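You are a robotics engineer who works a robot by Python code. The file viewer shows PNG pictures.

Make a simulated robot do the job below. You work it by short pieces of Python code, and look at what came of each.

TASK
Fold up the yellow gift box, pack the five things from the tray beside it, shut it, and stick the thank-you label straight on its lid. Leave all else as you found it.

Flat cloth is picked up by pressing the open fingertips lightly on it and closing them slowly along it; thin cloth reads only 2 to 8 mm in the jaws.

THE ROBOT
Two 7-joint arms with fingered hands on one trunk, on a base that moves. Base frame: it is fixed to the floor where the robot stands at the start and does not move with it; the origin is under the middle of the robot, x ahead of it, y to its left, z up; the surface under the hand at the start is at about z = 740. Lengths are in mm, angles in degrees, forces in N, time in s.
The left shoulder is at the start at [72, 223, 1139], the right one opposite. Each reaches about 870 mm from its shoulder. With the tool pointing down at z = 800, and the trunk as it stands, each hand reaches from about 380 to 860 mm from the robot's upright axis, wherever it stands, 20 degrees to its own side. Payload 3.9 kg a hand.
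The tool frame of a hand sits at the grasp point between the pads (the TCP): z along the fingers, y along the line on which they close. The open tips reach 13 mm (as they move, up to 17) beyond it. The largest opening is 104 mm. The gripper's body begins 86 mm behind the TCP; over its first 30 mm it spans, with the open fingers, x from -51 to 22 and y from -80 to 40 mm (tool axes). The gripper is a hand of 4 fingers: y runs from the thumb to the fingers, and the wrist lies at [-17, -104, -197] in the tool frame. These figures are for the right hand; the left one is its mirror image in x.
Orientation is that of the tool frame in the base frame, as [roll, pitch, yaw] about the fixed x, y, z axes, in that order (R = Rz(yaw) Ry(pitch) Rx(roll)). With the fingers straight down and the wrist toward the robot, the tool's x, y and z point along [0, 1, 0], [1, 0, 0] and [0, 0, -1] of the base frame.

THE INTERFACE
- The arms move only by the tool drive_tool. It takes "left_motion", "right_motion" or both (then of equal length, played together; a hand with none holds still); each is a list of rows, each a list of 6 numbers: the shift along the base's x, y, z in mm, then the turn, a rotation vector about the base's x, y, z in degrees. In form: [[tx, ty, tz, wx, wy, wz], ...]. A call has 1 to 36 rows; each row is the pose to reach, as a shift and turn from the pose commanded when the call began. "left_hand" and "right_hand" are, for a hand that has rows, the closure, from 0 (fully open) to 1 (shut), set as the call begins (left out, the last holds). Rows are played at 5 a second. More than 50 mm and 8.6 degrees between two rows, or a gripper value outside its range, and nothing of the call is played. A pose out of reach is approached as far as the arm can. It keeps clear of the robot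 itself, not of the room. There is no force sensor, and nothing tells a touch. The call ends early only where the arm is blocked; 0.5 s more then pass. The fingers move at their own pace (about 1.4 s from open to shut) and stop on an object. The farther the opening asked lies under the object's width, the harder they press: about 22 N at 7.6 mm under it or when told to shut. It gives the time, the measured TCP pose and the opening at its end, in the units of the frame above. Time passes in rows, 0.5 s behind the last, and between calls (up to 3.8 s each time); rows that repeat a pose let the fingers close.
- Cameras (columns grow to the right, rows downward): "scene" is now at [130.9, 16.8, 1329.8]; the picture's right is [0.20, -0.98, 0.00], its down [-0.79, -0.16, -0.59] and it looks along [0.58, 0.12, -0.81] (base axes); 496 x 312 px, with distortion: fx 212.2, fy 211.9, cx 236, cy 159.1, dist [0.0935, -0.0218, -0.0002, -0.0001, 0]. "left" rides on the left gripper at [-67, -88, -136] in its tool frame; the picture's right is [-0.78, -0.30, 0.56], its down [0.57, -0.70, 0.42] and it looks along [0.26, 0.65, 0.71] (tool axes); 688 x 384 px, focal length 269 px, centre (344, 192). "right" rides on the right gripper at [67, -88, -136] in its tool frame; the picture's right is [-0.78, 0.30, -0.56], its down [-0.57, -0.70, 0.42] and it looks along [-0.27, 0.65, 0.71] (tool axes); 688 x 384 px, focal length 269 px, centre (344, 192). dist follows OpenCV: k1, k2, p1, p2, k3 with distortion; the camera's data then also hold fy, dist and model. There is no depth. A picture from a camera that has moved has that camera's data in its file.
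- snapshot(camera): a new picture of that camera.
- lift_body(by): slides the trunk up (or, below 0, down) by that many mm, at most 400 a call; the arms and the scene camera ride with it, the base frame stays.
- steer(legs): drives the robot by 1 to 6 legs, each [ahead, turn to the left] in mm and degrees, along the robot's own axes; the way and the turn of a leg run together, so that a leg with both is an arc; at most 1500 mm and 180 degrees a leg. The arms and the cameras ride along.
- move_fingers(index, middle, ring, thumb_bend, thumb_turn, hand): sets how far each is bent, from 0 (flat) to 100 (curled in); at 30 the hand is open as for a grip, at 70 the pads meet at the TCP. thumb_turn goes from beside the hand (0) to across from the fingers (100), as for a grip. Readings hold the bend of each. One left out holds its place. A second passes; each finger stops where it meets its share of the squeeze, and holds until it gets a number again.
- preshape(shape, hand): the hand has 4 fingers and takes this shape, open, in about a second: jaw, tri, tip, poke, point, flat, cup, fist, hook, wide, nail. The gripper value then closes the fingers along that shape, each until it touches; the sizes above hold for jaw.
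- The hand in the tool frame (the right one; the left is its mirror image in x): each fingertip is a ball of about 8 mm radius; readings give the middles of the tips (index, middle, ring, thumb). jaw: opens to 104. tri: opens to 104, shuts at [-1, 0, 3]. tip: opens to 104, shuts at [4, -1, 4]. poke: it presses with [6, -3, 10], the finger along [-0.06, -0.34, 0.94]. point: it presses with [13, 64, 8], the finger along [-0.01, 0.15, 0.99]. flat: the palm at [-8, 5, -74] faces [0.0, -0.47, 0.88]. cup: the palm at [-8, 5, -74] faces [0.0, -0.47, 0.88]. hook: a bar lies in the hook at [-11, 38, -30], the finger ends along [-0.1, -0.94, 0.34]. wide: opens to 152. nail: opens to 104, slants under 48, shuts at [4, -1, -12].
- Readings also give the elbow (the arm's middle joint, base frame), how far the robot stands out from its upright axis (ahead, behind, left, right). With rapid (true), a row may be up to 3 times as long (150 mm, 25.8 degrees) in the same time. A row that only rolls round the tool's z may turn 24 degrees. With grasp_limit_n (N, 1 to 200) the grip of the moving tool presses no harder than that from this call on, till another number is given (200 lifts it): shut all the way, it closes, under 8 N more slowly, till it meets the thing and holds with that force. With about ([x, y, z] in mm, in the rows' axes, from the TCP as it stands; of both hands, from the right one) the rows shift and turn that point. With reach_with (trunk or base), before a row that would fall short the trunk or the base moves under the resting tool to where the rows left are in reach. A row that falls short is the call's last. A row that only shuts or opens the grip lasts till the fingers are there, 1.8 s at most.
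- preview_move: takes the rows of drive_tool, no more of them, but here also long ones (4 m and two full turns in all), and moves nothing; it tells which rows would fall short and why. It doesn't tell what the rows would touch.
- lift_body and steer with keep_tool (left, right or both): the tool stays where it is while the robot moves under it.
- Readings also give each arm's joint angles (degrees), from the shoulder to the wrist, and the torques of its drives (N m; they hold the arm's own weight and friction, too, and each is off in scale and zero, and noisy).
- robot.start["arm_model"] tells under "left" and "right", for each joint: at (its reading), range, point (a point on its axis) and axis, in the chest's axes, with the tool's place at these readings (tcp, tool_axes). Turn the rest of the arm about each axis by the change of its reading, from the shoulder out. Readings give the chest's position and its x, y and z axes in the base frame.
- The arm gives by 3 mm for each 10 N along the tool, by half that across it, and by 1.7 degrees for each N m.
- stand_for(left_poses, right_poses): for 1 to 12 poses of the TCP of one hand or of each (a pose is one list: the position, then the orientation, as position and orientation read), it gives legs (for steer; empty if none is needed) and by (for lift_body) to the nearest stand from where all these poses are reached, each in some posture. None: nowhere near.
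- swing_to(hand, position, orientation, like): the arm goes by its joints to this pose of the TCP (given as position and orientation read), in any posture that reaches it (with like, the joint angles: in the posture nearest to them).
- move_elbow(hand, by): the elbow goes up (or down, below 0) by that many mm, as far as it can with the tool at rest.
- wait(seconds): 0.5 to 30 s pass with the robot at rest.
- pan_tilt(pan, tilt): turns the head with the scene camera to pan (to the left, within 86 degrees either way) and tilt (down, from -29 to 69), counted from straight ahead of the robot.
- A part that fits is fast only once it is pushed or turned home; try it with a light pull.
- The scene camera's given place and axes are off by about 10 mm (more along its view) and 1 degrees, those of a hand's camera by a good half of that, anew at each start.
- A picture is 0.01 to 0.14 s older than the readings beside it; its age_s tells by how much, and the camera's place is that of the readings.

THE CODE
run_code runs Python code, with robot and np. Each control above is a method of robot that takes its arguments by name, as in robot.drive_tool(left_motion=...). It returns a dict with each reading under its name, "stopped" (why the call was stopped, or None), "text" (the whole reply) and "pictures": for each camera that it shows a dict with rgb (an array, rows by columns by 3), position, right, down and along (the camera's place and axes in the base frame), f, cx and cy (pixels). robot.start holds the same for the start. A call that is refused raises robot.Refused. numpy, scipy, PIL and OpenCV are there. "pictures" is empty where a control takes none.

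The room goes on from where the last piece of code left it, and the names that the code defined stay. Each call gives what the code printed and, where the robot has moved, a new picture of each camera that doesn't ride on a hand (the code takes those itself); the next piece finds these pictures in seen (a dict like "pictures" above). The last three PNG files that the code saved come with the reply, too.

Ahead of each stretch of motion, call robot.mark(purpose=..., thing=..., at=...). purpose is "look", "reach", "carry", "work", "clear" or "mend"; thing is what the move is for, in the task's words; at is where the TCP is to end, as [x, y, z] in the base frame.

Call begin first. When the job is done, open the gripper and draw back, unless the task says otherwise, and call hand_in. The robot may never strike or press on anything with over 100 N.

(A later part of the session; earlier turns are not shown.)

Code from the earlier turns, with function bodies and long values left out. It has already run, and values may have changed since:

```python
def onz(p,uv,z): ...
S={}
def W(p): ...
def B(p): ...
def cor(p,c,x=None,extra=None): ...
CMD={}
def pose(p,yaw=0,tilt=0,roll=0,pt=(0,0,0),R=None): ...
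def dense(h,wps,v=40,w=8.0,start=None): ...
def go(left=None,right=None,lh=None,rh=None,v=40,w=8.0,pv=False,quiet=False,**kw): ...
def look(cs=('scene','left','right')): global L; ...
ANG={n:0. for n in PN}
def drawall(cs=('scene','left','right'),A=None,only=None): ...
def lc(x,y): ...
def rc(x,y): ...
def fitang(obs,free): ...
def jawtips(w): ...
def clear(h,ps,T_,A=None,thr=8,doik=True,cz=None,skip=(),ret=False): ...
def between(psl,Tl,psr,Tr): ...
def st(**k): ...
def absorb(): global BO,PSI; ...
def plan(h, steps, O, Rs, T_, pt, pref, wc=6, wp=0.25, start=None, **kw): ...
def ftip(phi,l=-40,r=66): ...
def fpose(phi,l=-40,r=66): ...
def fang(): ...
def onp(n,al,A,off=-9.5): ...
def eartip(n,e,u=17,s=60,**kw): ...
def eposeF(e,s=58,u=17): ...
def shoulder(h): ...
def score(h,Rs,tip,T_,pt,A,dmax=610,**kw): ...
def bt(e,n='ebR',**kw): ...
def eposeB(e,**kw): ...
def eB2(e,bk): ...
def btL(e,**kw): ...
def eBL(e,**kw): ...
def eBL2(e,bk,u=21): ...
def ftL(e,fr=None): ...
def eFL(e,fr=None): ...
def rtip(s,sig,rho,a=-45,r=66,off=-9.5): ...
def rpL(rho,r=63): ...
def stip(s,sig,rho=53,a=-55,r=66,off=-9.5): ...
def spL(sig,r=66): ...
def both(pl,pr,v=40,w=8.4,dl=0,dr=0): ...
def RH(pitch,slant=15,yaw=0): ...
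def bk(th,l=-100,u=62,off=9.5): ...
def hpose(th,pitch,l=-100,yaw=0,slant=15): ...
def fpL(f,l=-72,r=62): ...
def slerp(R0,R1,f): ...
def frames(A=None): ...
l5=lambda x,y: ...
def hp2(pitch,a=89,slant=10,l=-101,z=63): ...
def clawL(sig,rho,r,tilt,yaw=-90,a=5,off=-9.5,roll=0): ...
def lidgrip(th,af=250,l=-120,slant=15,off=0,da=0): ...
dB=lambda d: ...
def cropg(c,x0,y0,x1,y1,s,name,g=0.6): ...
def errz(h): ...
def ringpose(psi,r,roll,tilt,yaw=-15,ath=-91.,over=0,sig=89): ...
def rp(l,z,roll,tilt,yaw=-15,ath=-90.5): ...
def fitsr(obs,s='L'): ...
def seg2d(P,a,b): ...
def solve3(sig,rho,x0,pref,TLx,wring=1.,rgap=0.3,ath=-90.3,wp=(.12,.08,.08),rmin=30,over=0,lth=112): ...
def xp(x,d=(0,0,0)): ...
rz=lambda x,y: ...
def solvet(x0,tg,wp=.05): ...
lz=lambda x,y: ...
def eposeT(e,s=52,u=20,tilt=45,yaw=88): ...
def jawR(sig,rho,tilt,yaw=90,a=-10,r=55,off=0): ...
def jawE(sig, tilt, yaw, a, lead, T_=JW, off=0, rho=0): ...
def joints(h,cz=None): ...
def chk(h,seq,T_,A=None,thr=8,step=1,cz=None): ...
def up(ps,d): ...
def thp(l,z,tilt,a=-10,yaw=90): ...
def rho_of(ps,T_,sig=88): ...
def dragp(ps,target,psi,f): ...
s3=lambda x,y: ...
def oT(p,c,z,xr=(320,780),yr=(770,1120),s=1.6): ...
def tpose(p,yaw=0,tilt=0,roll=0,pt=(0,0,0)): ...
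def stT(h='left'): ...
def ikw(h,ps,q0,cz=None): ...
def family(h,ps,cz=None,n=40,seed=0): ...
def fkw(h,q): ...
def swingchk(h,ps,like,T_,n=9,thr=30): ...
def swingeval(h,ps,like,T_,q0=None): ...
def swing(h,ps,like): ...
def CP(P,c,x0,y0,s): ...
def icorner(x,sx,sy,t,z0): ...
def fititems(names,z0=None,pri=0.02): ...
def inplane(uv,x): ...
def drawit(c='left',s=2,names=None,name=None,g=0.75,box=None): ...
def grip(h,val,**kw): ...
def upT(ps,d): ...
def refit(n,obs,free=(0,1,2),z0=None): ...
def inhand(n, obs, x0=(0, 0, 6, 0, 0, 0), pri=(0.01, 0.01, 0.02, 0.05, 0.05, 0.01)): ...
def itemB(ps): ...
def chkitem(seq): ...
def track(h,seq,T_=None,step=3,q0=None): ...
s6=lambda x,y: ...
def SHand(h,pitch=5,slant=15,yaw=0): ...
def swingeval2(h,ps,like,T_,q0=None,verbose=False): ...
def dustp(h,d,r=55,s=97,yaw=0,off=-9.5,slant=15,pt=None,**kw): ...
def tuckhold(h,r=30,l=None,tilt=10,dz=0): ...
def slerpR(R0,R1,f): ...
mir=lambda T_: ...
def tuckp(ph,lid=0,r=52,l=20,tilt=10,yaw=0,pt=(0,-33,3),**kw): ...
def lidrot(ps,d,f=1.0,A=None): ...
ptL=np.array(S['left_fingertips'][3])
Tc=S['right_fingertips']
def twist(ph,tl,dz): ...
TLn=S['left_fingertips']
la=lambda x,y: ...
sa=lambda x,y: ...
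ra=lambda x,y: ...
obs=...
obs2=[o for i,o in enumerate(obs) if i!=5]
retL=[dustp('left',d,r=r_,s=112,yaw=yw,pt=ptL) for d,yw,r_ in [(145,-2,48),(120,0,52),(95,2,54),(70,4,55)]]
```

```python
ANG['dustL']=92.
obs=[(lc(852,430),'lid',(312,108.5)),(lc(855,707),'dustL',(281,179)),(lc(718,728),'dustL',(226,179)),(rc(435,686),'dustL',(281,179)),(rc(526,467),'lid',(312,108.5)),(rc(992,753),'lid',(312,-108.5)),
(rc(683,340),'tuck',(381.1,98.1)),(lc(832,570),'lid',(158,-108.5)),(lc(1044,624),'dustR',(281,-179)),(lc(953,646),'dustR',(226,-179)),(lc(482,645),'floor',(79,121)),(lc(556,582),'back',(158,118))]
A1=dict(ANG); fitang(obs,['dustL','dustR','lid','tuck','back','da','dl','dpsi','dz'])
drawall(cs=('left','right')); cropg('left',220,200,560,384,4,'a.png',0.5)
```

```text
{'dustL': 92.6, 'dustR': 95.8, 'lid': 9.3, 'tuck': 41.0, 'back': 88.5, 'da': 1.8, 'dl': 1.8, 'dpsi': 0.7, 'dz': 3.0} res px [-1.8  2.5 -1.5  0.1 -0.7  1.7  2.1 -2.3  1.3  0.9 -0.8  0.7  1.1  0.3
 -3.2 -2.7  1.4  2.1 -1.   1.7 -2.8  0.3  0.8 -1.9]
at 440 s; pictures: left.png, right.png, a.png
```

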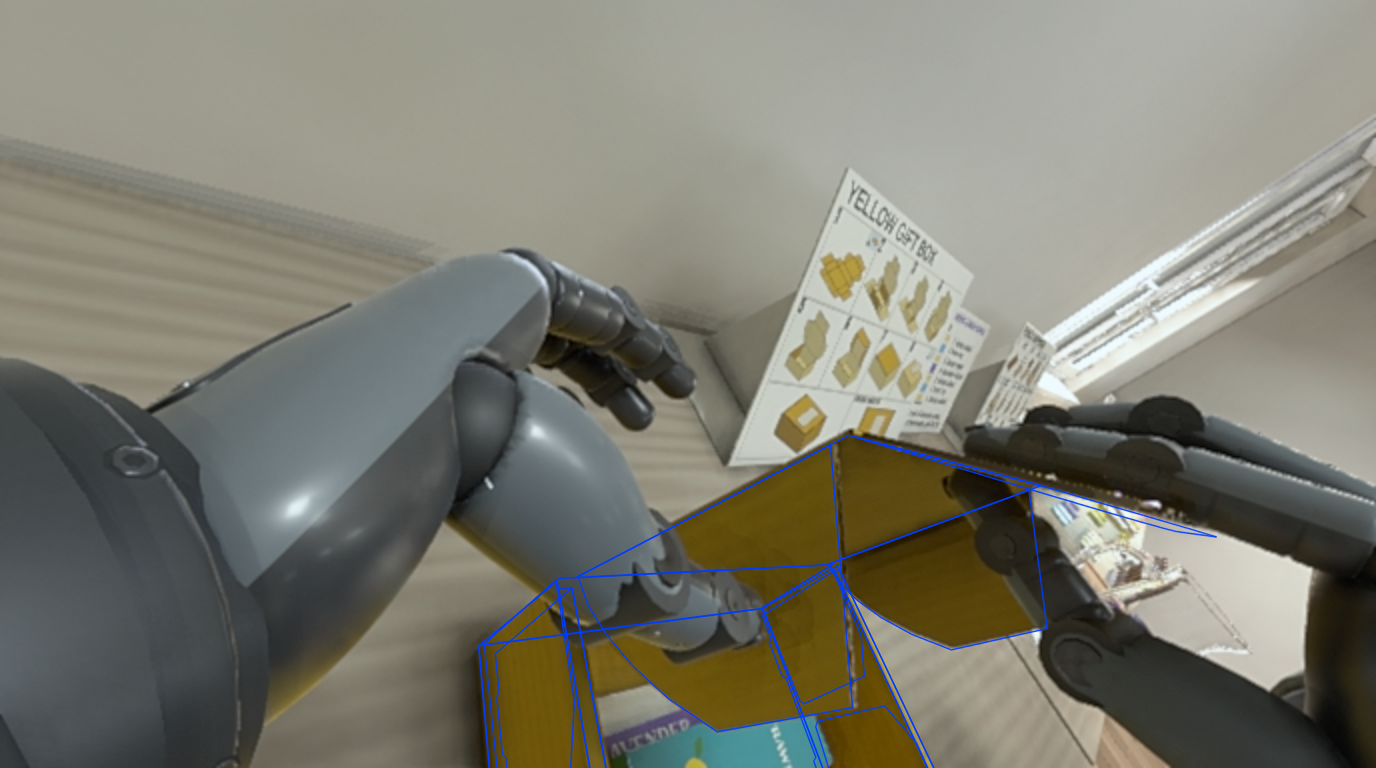

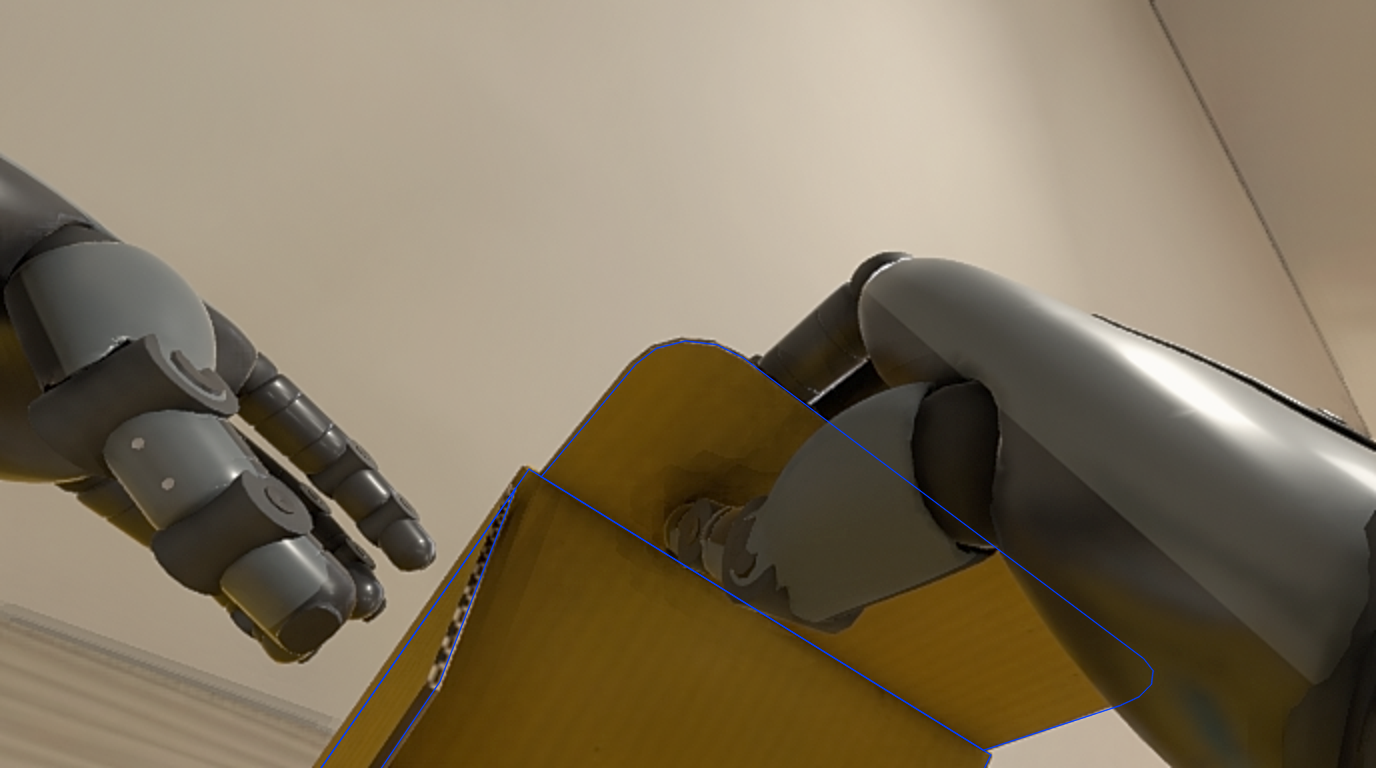

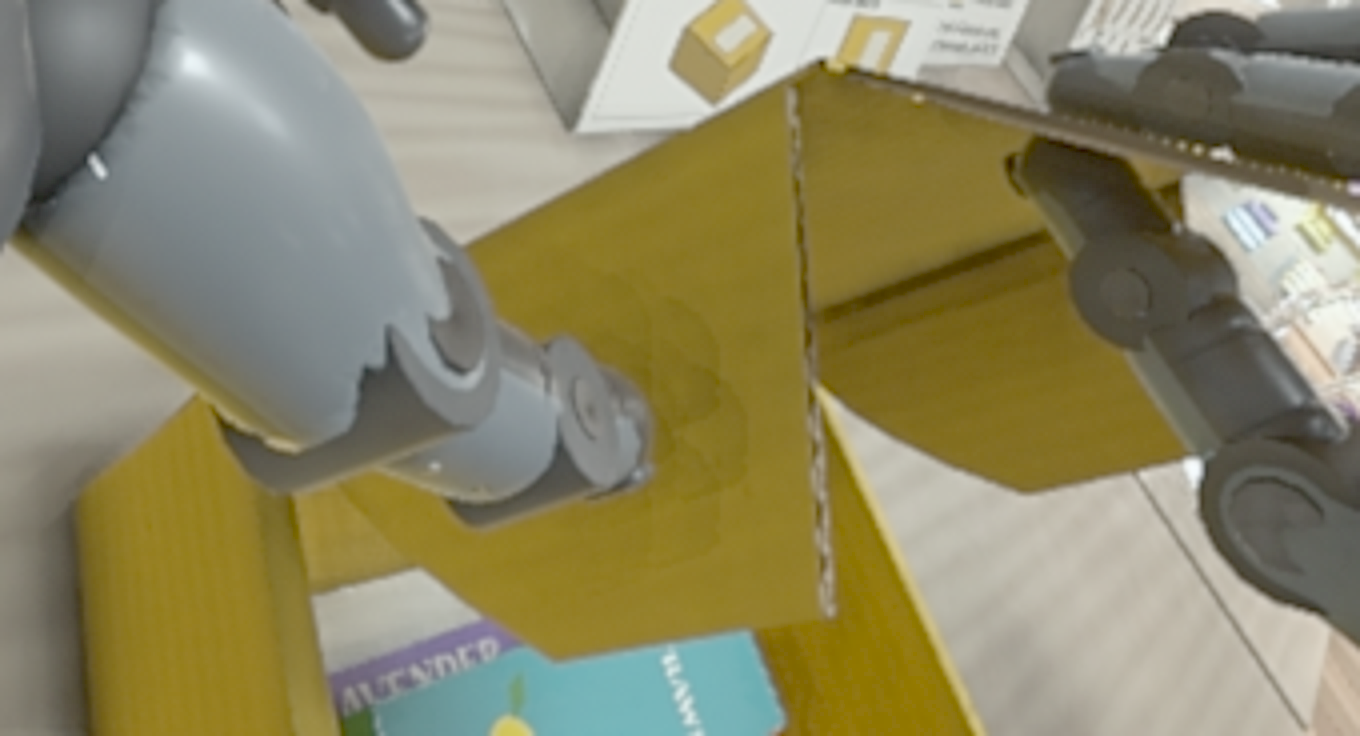

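```python
ANG.update(dz=0.,da=1.,dl=1.,dpsi=0.5); absorb()
Arest=st(tuck=22,lid=4,back=87)
TR60=jawtips(60); ptM=np.array(TR60[1])
def wallR(dz=0,a=-15,l=-119.5,yaw=88,tilt=28): return pose((a,l,84.5+8+dz),yaw,tilt,pt=ptM)
w0=wallR(28); c0=CMD['right']
r1=up(c0,(4,0,20)); r2=(W(B(c0[0])+[-2,-8,52]),slerpR(c0[1],w0[1],0.04)); r3=(W((-25,-110,270)),slerpR(c0[1],w0[1],0.55)); r4=(W((-22,-165,175)),slerpR(c0[1],w0[1],0.9))
sR=dense('right',[r1,r2,r3,r4,w0],v=40); print(len(sR)); qR=track('right',sR,step=2); chk('right',sR,TR60,Arest,thr=10)
print(clear('right',wallR(0),TR60,st(lid=55,tuck=100,back=87),thr=6,doik=False))
TL50=mir(jawtips(50)); ptT=np.array(TL50[3])
def tuckL(ph,lid,r,pitch,slant,yaw=0,l=55,**kw):
    A=st(tuck=ph,lid=lid,**kw); return pose(onp('tuck',(312+r,l),A,-9.5),R=SHand('left',pitch,slant,yaw),pt=ptT),A
q=np.array(S['left_joint angles'])
for a_ in [(8,4,56,2,20,10),(22,4,56,2,20,10),(45,4,56,2,22,6),(70,4,56,1,25,2),(99,4,55,0,28,0),(100,20,53,-10,32,0),(100,35,50,-20,37,0),(100,50,47,-30,42,0),(100,60,45,-37,45,0),(100,66,44,-41,46,0)]:
    ps,A=tuckL(*a_); q,e,P=ikw('left',ps,q); print(a_[:2],B(ps[0]).round(),q.round(),round(e),clear('left',ps,TL50,A,thr=7,doik=False))
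```

```text
box T [541.  423.6 739. ] -8.6
15
0 [597. 476. 277.] [  57.   23.  -96.  100.  -44. -107.  107.] e 0 elbow [404. 147. 337.] 
2 [574. 444. 303.] [ 59.  39. -98. 119. -44. -98. 105.] e 0 elbow [401.  76. 374.] 
4 [545. 394. 290.] [  61.   62. -105.  133.  -50.  -79.  112.] e 0 elbow [357. -14. 435.] 
6 [515. 344. 277.] [  64.   86. -110.  138.  -65.  -51.  128.] e 0 elbow [277. -72. 506.] 
8 [499. 308. 251.] [  70.   98. -110.  132.  -95.  -30.  161.] e 0 elbow [231. -83. 544.] 
10 [497. 286. 213.] [  99.   85. -144.  125. -101.  -37.  169.] e 30 elbow [293. -52. 578.] 
12 [495. 264. 175.] [  96.   78. -144.  119. -106.  -37.  169.] e 72 elbow [325. -36. 567.] 
14 [491. 275. 106.] [  90.   64. -144.  110. -106.  -40.  169.] e 81 elbow [375.  -0. 536.] 
  right 0 [ 47.  61. 277.] tuck-ringT:5 tuck-indexT:5
efR+indexT:2 sideR+middleT:-0 sideR+indexT:0 brR-indexT:-0 brR-middleT:-0 roR+indexT:1 roR+middleT:1 dustR-middleM:4 dustR-middleT:4
(8, 4) [107.  52. 293.] [ 22.  19.  -4. 103.  79. -71.  32.] 0 tuck-thumbP:-4 tuck-thumbT:-4
(22, 4) [ 93.  52. 291.] [ 19.  19.  -4. 106.  79. -71.  33.] 0 tuck-thumbP:-2 tuck-thumbT:-2
(45, 4) [ 73.  54. 281.] [ 13.  19.  -5. 113.  73. -69.  36.] 0 tuck-thumbT:-0 tuck-thumbP:1
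(70, 4) [ 57.  56. 262.] [  7.  19.  -7. 119.  66. -66.  37.] 0 tuck-thumbT:-0 tuck-thumbP:5
(99, 4) [ 52.  57. 235.] [  4.  18.  -9. 120.  62. -63.  34.] 0 lid-indexT:-0 lid-middleT:3 tuck-thumbT:-0 tuck-middleT:3
(100, 20) [ 13.  57. 218.] [ -7.  19. -10. 127.  61. -56.  22.] 0 lid-indexT:0 lid-middleT:3 tuck-thumbT:-0 tuck+middleT:3
(100, 35) [-17.  57. 195.] [-17.  19. -12. 131.  61. -46.   7.] 0 lid-indexT:1 lid-middleT:5 tuck-thumbT:0 tuck+middleT:7
(100, 50) [-40.  57. 166.] [-25.  20. -14. 131.  68. -36. -13.] 0 lid-indexT:2 lid-middleT:7 tuck-thumbT:-0
(100, 60) [-51.  57. 144.] [-29.  18. -13. 129.  80. -32. -34.] 0 lid-indexT:3 tuck-thumbT:-0
(100, 66) [-56.  57. 130.] [-31.  15. -11. 126.  90. -34. -48.] 0 lid-indexT:2 tuck-thumbT:-0
at 440 s; pictures: none, as the robot has not moved
```

```python
print(S['left_fingertips'])
family('right',w0)
r2=pose((42,52,308),0,56); r3=pose((35,-70,305),10,22); r4=pose((5,-165,220),50,22)
sR=dense('right',[r1,r2,r3,r4,w0],v=40); print(len(sR)); qR=track('right',sR,step=2); chk('right',sR,TR60,Arest,thr=10)
```

```text
[[-10.5, 43.0, 4.2], [10.4, 43.2, 3.8], [33.1, 42.9, 1.0], [-0.2, -45.2, 2.6]]
   [ -9.  11.   5. 118.  76. -90. -69.] elbow [125. 133. 197.] margin 25
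   [ -7.  48. -13. 118. 101. -58. -68.] elbow [142. -19. 281.] margin 26
   [  76.   77. -114.  105. -161.  -35. -135.] elbow [328. -44. 514.] margin 3
   [  90.   68. -135.  101. -140.  -42. -149.] elbow [366.  -9. 542.] margin 12
   [  -5.   -2.   20.   97. -115.  101.   88.] elbow [148. 190. 190.] margin 14
   [ -7.  36. -10.  96. -80.  69.  92.] elbow [138.  25. 243.] margin 46
   [  8.  68. -46. 101. -38.  41.  73.] elbow [196. -68. 358.] margin 43
   [ 29.  79. -76. 108.  -8.  32.  51.] elbow [241. -79. 424.] margin 36
   [ 46.  82. -96. 112.   9.  31.  37.] elbow [267. -75. 457.] margin 32
18
0 [597. 476. 277.] [  57.   23.  -96.  100.  -44. -107.  107.] e 0 elbow [404. 147. 337.] 
2 [590. 469. 308.] [  57.   24.  -89.  110.  -35. -109.   99.] e 0 elbow [406. 143. 342.] 
4 [580. 421. 307.] [  53.   37.  -82.  126.  -23. -103.   94.] e 0 elbow [389.  78. 350.] 
6 [570. 373. 306.] [ 48.  50. -72. 138.  -6. -96.  89.] e 0 elbow [359.  18. 368.] 
8 [556. 331. 288.] [  7.  25. -38. 141. -12. -83.  38.] e 0 elbow [206.  89. 215.] 
10 [539. 296. 254.] [-12. -20. -18. 141.  -0. -80. -26.] e 12 elbow [122. 298. 212.] 
12 [521. 260. 220.] [ -8. -20.   4. 141.  27. -93. -46.] e 6 elbow [138. 288. 207.] 
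14 [509. 266. 174.] [ -9. -17.  11. 134.  45. -98. -58.] e 0 elbow [134. 268. 201.] 
16 [497. 272. 129.] [  -6.  -12.   15.  123.   57. -104.  -69.] e 0 elbow [144. 242. 195.] 
17 [491. 275. 106.] [  -4.   -9.   16.  117.   61. -107.  -75.] e 0 elbow [152. 228. 193.] 
  right 0 [ 47.  61. 277.] tuck-ringT:5 tuck-indexT:5
  right 8 [ 29. -89. 288.] tuck-indexT:-4 tuck-middleT:2
  right 9 [  23. -108.  271.] tuck+indexM:-10 tuck+indexT:-10
  right 10 [  17. -127.  254.] tuck+middleM:1 tuck+middleT:1
at 440 s; pictures: none, as the robot has not moved
```

```python
TR64=jawtips(64); print(TR64)
RW=SHand('right',2,75,-7.5); ptW=(np.array([10.2,40.5,4.2])+np.array([0,-41,3.5]))/2
def wallR(dz=0,a=-15,l=-119.5): return pose((a,l,84.5+8+dz),R=RW,pt=ptW)
w0=wallR(28,l=-131)
print(B(np.array([[10.2,40.5,4.2],[0,-41,3.5]])@RW.T+wallR()[0]).round(1))
r2=pose((40,54,308),0,58); r3=pose((5,-50,300),0,26); r4=(W((-14,-142,215)),slerpR(r3[1],RW,0.7))
sR=dense('right',[r1,r2,r3,r4,w0],v=42); print(len(sR)); qR=track('right',sR+[wallR()],step=2); chk('right',sR,TR64,Arest,thr=10)
for ld in (4,30,50,66): print(clear('right',wallR(0),TR64,st(lid=ld,tuck=100,back=87),thr=6,doik=False,skip=('efR','ebR','sideR','roR')))
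TL50=jawtips(50); ptT=np.array([0,-33.5,3.])
q=np.array(S['left_joint angles'])
for a_ in [(4,4,58,2,20,12),(22,4,58,2,20,12),(45,4,56,2,22,7),(70,4,56,1,25,2),(99,4,55,0,28,0),(100,20,52,-10,32,0),(100,35,48,-20,37,0),(100,50,44,-31,42,0),(100,60,42,-39,45,0),(100,66,42,-45,46,0)]:
    ps,A=tuckL(*a_); q,e,P=ikw('left',ps,q); print(a_[:2],B(ps[0]).round(),q.round(),round(e),clear('left',ps,TL50,A,thr=7,doik=False),between(ps,TL50,wallR(),TR64))
```

```text
[[10.076923076923077, 40.0, 4], [-11, 40.0, 4], [-33.07692307692308, 40.0, 0], [0, -40.0, 2]]
[[  26.1 -119.8   92.1]
 [ -56.1 -119.2   92.9]]
14
0 [597. 476. 277.] [  57.   23.  -96.  100.  -44. -107.  107.] e 0 elbow [404. 147. 337.] 
2 [589. 471. 308.] [  57.   24.  -90.  109.  -37. -110.   99.] e 0 elbow [407. 146. 341.] 
4 [564. 422. 304.] [  52.   33.  -82.  125.  -25. -110.   94.] e 0 elbow [388.  96. 336.] 
6 [538. 373. 300.] [  44.   41.  -71.  138.  -10. -110.   88.] e 0 elbow [360.  52. 331.] 
8 [522. 329. 258.] [ 14.  34. -52. 141. -18. -99.  72.] e 0 elbow [239.  53. 242.] 
10 [506. 285. 215.] [-11.  10. -34. 141. -21. -88.  44.] e 0 elbow [109. 155. 195.] 
12 [506. 289. 154.] [-16.  10. -32. 135. -17. -80.  47.] e 0 elbow [ 85. 157. 198.] 
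14 [507. 302.  95.] [-18.   9. -32. 126. -16. -72.  49.] e 0 elbow [ 75. 162. 200.] 
  right 0 [ 47.  61. 277.] tuck-ringT:6 tuck-indexT:6
  right 5 [ 14. -24. 302.] tuck-middleT:6 tuck-indexT:6
  right 6 [  5. -50. 300.] tuck+indexT:3 tuck+middleT:3
  right 7 [  0. -73. 279.] tuck+indexM:1 tuck+indexT:1
  right 8 [ -5. -96. 257.] tuck+indexM:7 tuck+indexP:7
brR-indexT:-0 brR-thumbT:2
brR-indexT:-0 brR-thumbT:2 dustR-indexT:6
brR-indexT:-0 brR-thumbT:2 dustR-indexT:4
lid+indexT:5 brR-indexT:-0 brR-thumbT:2 dustR-indexT:3 dustR-thumbT:6
(4, 4) [111.  51. 295.] [ 24.  19.  -4. 100.  81. -72.  30.] 0 tuck-thumbP:-3 tuck-thumbT:-3 hands thumbT/cam:201
(22, 4) [ 93.  51. 293.] [ 21.  19.  -4. 104.  81. -73.  31.] 0 tuck-thumbP:-1 tuck-thumbT:-1 hands thumbT/cam:187
(45, 4) [ 73.  54. 281.] [ 14.  19.  -5. 112.  74. -70.  35.] 0 tuck-thumbT:1 tuck-thumbP:2 hands thumbT/cam:171
(70, 4) [ 57.  57. 263.] [  7.  19.  -6. 119.  67. -66.  37.] 0 lid-ringT:6 tuck-thumbT:1 tuck-thumbP:6 hands thumbT/cam:158
(99, 4) [ 52.  58. 236.] [  4.  19.  -8. 120.  62. -63.  34.] 0 lid-ringT:-1 lid-middleT:0 tuck-thumbT:0 tuck-indexT:2 hands thumbT/cam:156
(100, 20) [ 14.  58. 219.] [ -7.  19. -10. 127.  61. -56.  22.] 0 lid-ringT:-1 lid-middleT:2 tuck-thumbT:0 tuck+indexT:4 hands thumbT/cam:139
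(100, 35) [-15.  58. 197.] [-16.  19. -12. 131.  61. -47.   8.] 0 lid-ringT:0 lid-middleT:4 tuck-thumbT:0 hands thumbT/cam:136
(100, 50) [-38.  58. 170.] [-25.  20. -13. 132.  69. -36. -14.] 0 lid-ringT:2 lid-middleT:6 tuck-thumbT:0 hands indexT/cam:142
(100, 60) [-50.  58. 149.] [-29.  17. -12. 129.  83. -33. -38.] 0 lid-ringT:3 lid-middleT:7 tuck-thumbT:0 hands indexT/cam:142
(100, 66) [-57.  58. 135.] [-31.  11.  -8. 125.  95. -38. -57.] 0 lid-ringT:3 tuck-thumbT:0 hands indexT/cam:144
at 440 s; pictures: none, as the robot has not moved
```

```python
r2=pose((42,50,314),0,56); r3=pose((40,-100,314),0,22); r4=(W((22,-168,245)),slerpR(r3[1],RW,0.55)); r5=(W((-10,-150,160)),slerpR(r3[1],RW,0.92))
sR=dense('right',[r1,r2,r3,r4,r5,w0],v=45); print(len(sR)); qR=track('right',sR+[wallR()],step=2); chk('right',sR,TR64,Arest,thr=14)
pW,_=tuckL(4,4,58,2,20,12,l=128)
lm=(W((B(CMD['left'][0])+B(pW[0]))/2+[0,14,0]),slerpR(CMD['left'][1],pW[1],0.5))
sl,sr=both([lm,pW],[up(c0,(0,0,0.1)),up(c0,(1,0,3)),r1,r2,r3,r4,r5,w0],v=45,dl=7)
sl=[CMD['left']]*7+dense('left',[lm,pW],v=18); sl+=[sl[-1]]*(len(sr)-len(sl)); print(len(sl),len(sr))
print([between(a,TL50,b,TR64) for a,b in zip(sl,sr)][4:12]); chk('left',sl,TL50,Arest,thr=10)
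go(left=sl,right=sr,v=50,w=8.55,pv=True)
```

```text
15
0 [597. 476. 277.] [  57.   23.  -96.  100.  -44. -107.  107.] e 0 elbow [404. 147. 337.] 
2 [590. 467. 314.] [  57.   25.  -88.  111.  -35. -109.   98.] e 0 elbow [407. 141. 344.] 
4 [580. 408. 314.] [  52.   36.  -80.  126.  -23. -107.   94.] e 0 elbow [387.  80. 347.] 
6 [570. 348. 314.] [  46.   48.  -68.  138.   -7. -104.   89.] e 0 elbow [355.  23. 356.] 
8 [556. 297. 291.] [ 18.  37. -43. 141.  -9. -99.  65.] e 0 elbow [259.  41. 258.] 
10 [538. 254. 245.] [ -3.  16. -27. 141. -13. -92.  44.] e 0 elbow [156. 123. 198.] 
12 [518. 269. 188.] [-10.  15. -29. 138. -12. -86.  47.] e 0 elbow [115. 131. 198.] 
14 [505. 291. 123.] [-16.  14. -32. 131. -13. -77.  51.] e 0 elbow [ 85. 139. 201.] 
15 [507. 302.  95.] [-17.  13. -33. 127. -15. -72.  53.] e 0 elbow [ 81. 143. 201.] 
  right 0 [ 47.  61. 277.] tuck-ringT:6 tuck-indexT:6
  right 8 [  34. -123.  291.] tuck-indexT:11
17 17
['hands thumbT/thumbT:111', 'hands thumbT/thumbT:135', 'hands thumbT/thumbT:162', 'hands thumbT/thumbT:186', 'hands indexT/indexT:207', 'hands indexT/indexT:227', 'hands indexT/indexT:241', 'hands indexT/indexT:256']
17 rows: every row is in reach
left fingertips at the last pose, as now bent (base frame): [[778.0, 392.0, 1042.0], [781.0, 398.0, 1021.0], [786.0, 408.0, 1001.0], [704.0, 439.0, 1035.0]]
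right fingertips at the last pose, as now bent (base frame): [[551.0, 213.0, 860.0], [544.0, 197.0, 856.0], [536.0, 180.0, 854.0], [536.0, 213.0, 860.0]]
at 440 s; pictures: scene
```

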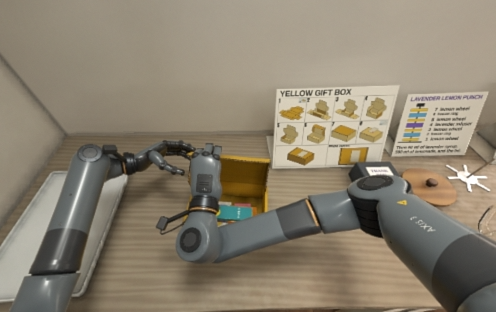

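```python
robot.mark(purpose='reach',thing='right wall and tuck of the gift box',at=w0[0].tolist())
go(left=sl,right=sr,v=50,w=8.55,lh=0.67,rh=0.385)
look(['scene','left','right']); ANG.update(tuck=22,lid=4,back=87); drawall()
```

```text
t 445.3 rows 17 chest z 1217.3
 left B=[111.8 124.9 294.8] err=[ 0.9  0.1 -0.4] rot=[0.  0.3 0.3] w=49.6 wide bend=[51.0, 51.0, 51.0, 51.0, 100.0]
   q=[25.2, 24.6, 2.2, 94.6, 88.3, -77.4, 25.5] tq=[14.83, 7.01, 4.98, 7.54, 0.74, 0.5, -0.22]
   tipsB=[[142.6, 111.3, 301.7], [143.1, 118.1, 281.3], [145.0, 127.4, 262.8], [77.9, 129.0, 294.6]]
 right B=[ -16.3 -137.5  122.5] err=[-0.9 -0.6 -0.4] rot=[-0.  -0.1  0.2] w=62.6 jaw bend=[45.0, 45.0, 45.0, 47.0, 100.0]
   q=[-8.4, 34.1, -37.9, 134.1, -4.9, -77.1, 69.9] tq=[5.27, 1.28, 2.88, 7.4, -1.18, 0.71, -0.18]
   tipsB=[[23.6, -132.0, 120.5], [21.7, -151.7, 114.5], [19.6, -174.0, 113.0], [-55.8, -131.7, 121.5]]
at 445 s; pictures: scene, scene.png, left.png, right.png
```

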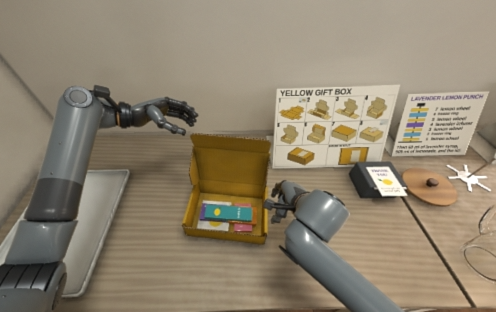

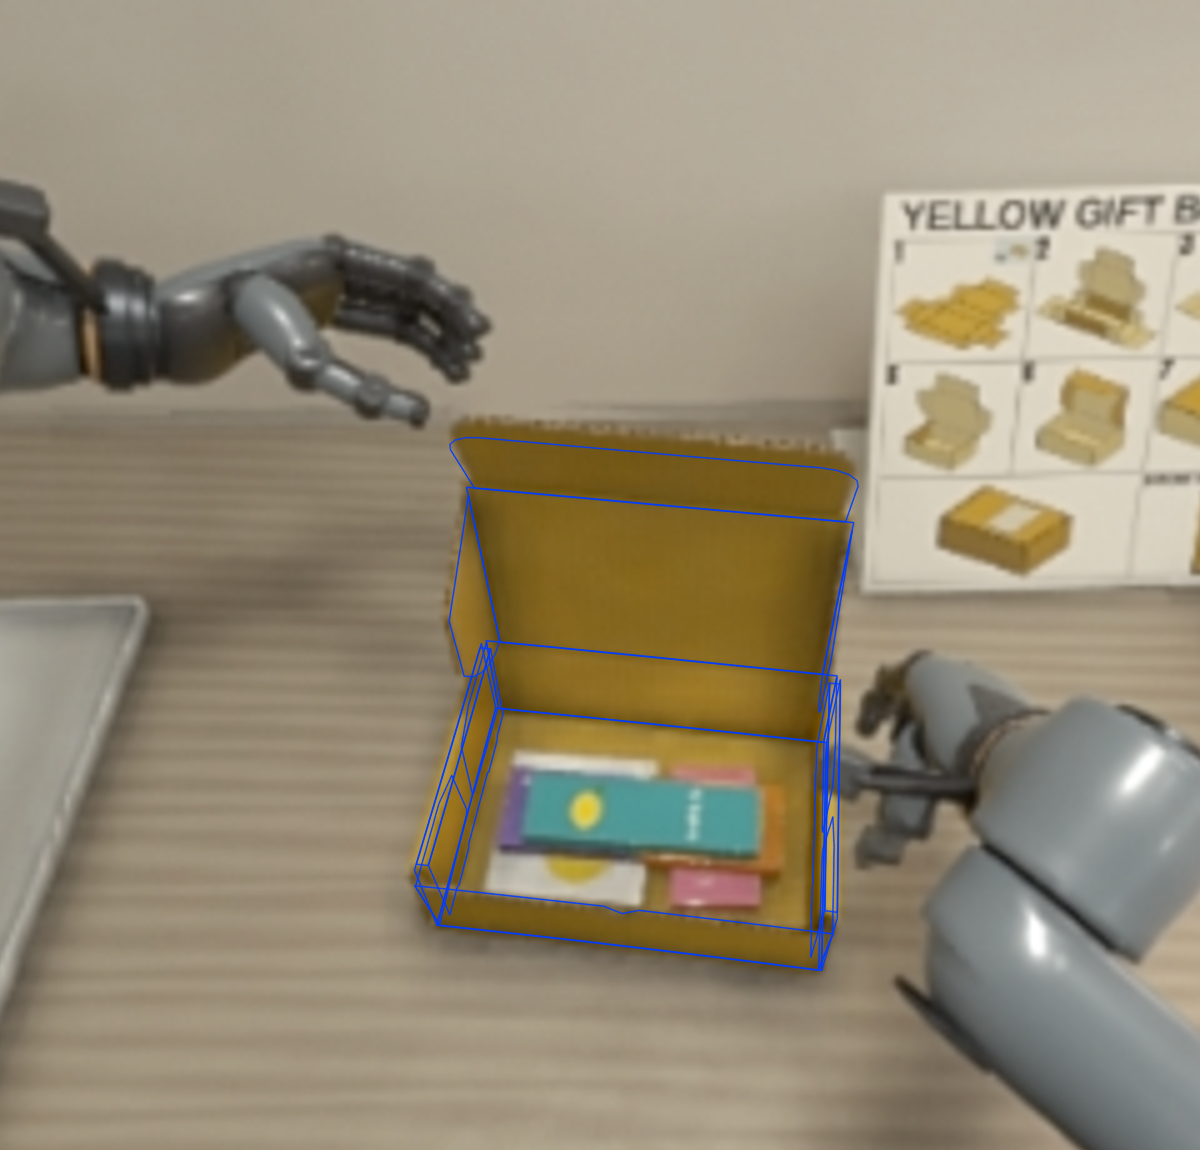

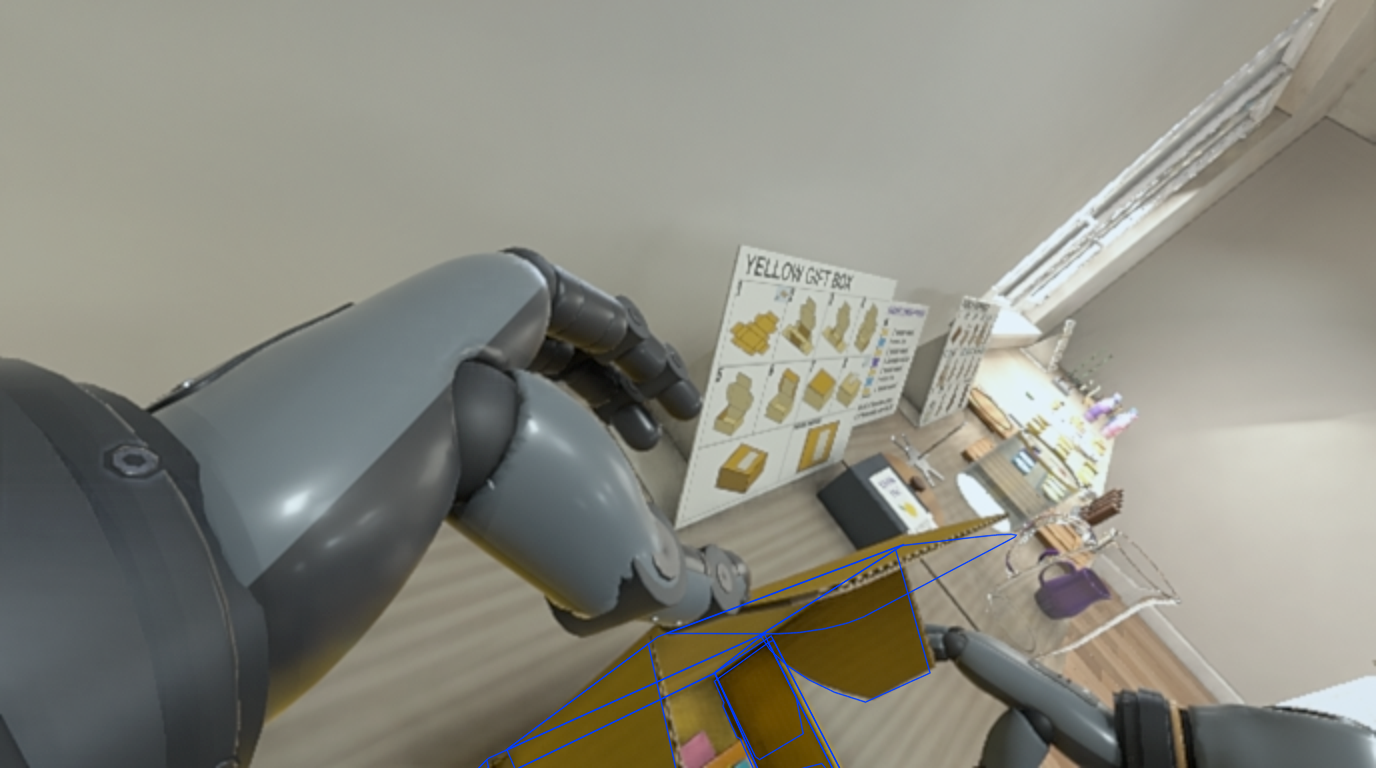

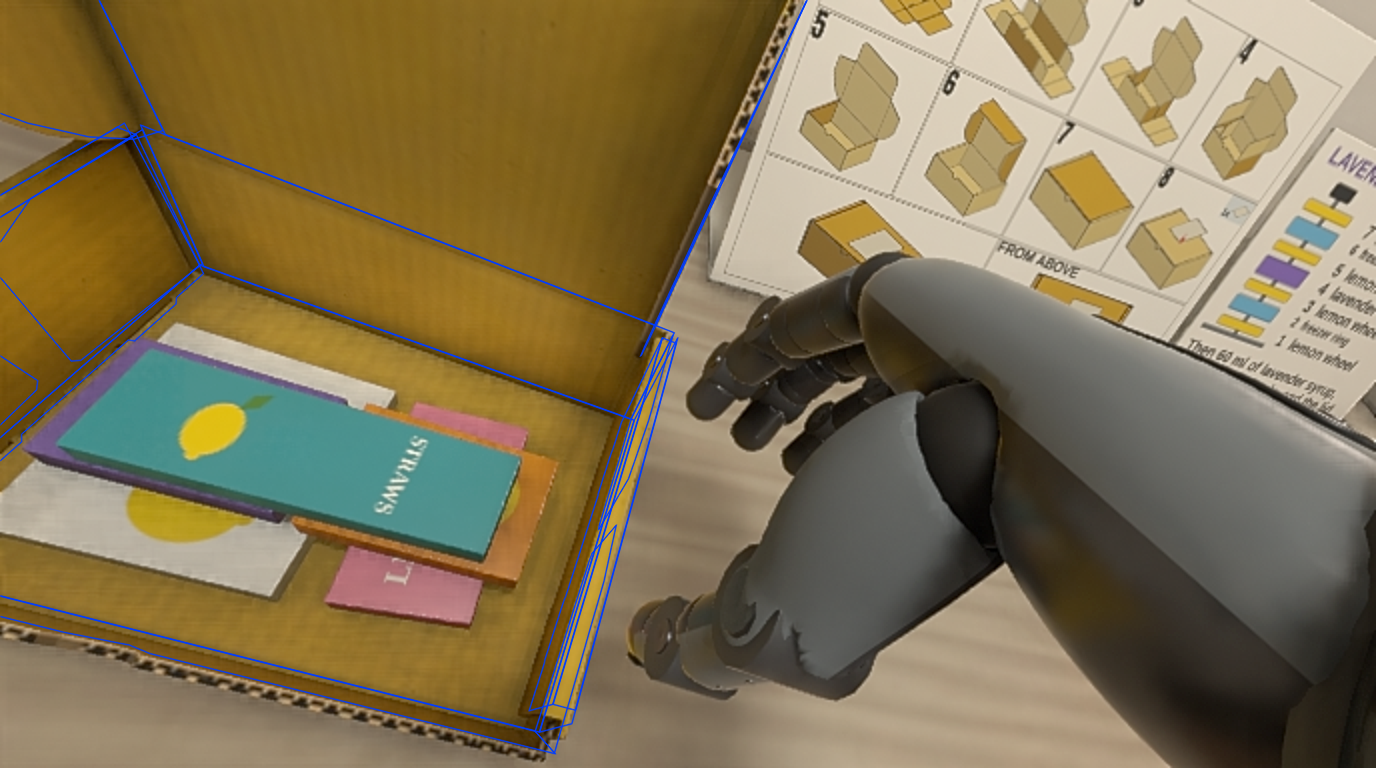

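```python
cropg('right',220,140,360,384,4,'a.png',0.6); cropg('right',0,20,140,250,4,'b.png',0.6); cropg('left',230,230,530,384,4.5,'c.png',0.6)
```

```text
at 445 s; pictures: a.png, b.png, c.png
```

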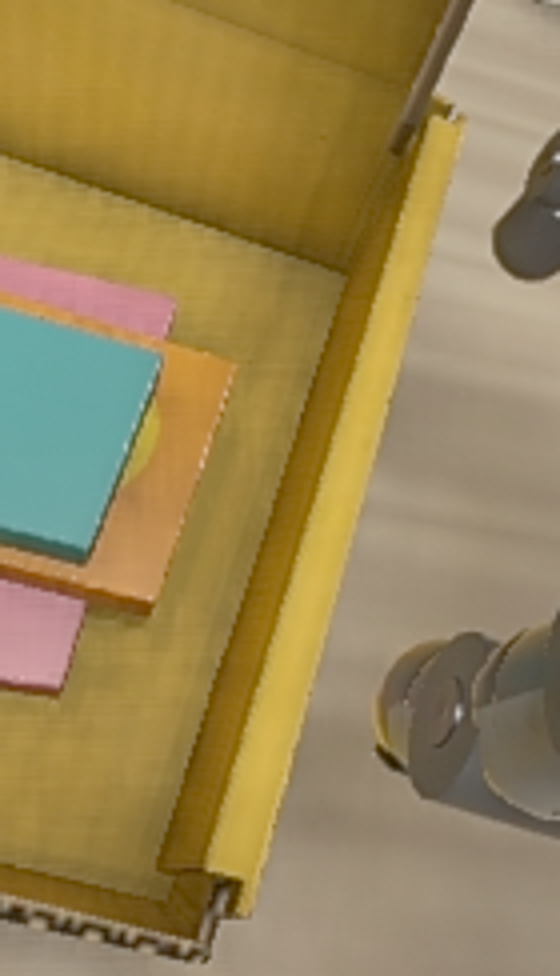

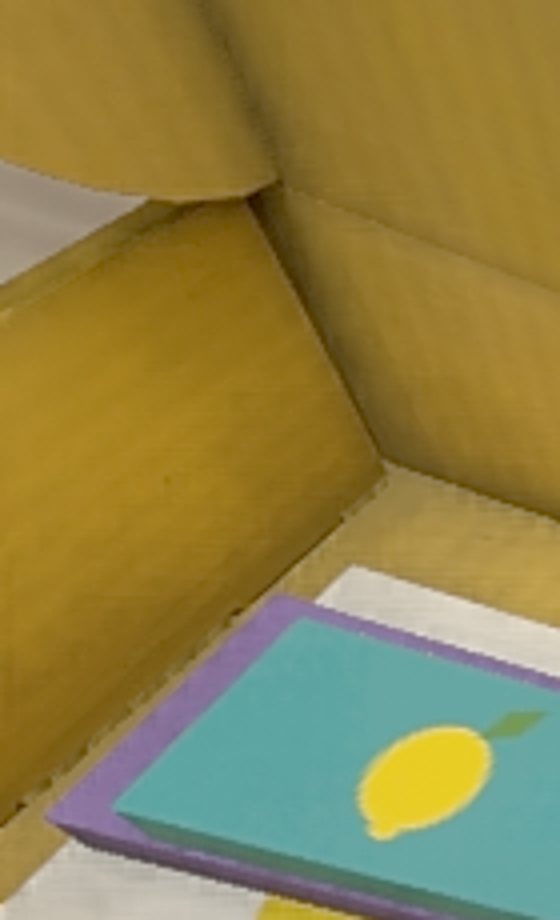

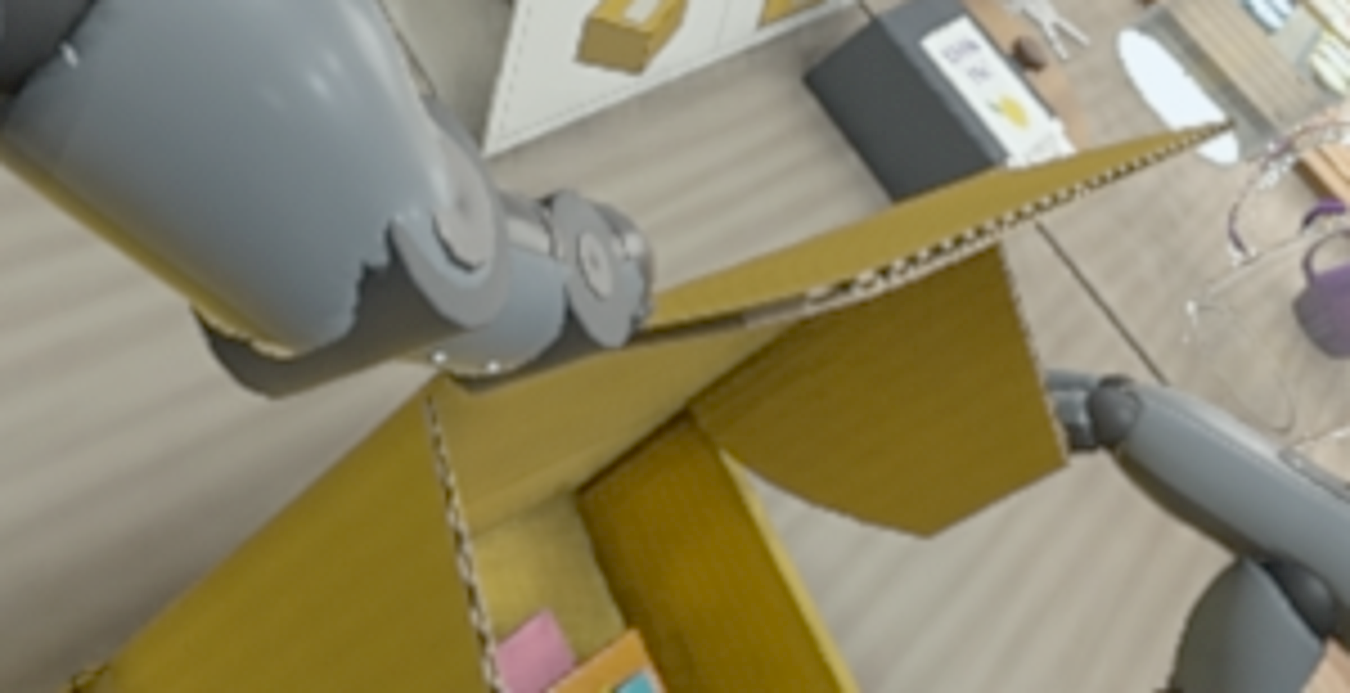

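```python
ra=lambda x,y:('right',(220+x/4,140+y/4)); rb=lambda x,y:('right',(x/4,20+y/4)); l3=lambda x,y:('left',(230+x/4.5,230+y/4.5))
obs=[(ra(447,119),'brR',(75.5,-204.5)),(ra(231,878),'brR',(-75.5,-204.5)),(ra(203,955),'front',(-158,-118)),(ra(347,273),'floor',(77.5,-112)),(ra(397,152),'dustR',(226,-179)),
(rb(280,183),'lid',(159,107.5)),(rb(385,463),'floor',(77.5,112)),(l3(440,378),'lid',(312,108.5)),(l3(1230,122),'tuck',(386,-88)),(l3(780,316),'tuck',(381,98)),(l3(1066,463),'dustR',(281,-179)),(l3(928,537),'dustR',(226,-179)),(l3(692,410),'lid',(158,-108.5))]
fitang(obs,['dustR','lid','tuck','back','front','da','dl','dpsi'])
drawall()
cR=cor(L['right'],'right')
for nm,uv,z in [('purple',(48/4,20+820/4),30),('purple',(280/4,20+597/4),30),('napkin',(353/4,20+567/4),16),('orange',(220+237/4,140+367/4),26),('orange',(220+155/4,140+603/4),26),('napkin f',(275/2,597/2),16),('pink f',(472/2,623/2),12)]:
    print(nm,(B(onz(cR,uv,739+z))-[ANG['da'],ANG['dl'],0]).round())
```

```text
{'dustR': 93.4, 'lid': -1.7, 'tuck': 18.4, 'back': 89.5, 'front': 85.4, 'da': -3.7, 'dl': 3.2, 'dpsi': 0.2} res px [-1.5  1.5 -2.3 -1.1  0.9  0.3 -0.1  1.6  2.8 -4.9  1.5  3.4  4.1  1.7
 -3.2  3.8 -1.3  1.4  1.  -0.8  0.3  2.2 -0.3  2.9 -4.   1.4]
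purple [[-34.  86.  30.]]
purple [[21. 88. 30.]]
napkin [[40. 93. 16.]]
orange [[ 29. -92.  26.]]
orange [[-28. -94.  26.]]
napkin f [[-56. -11.  16.]]
pink f [[-46. -83.  12.]]
at 445 s; pictures: scene.png, left.png, right.png
```

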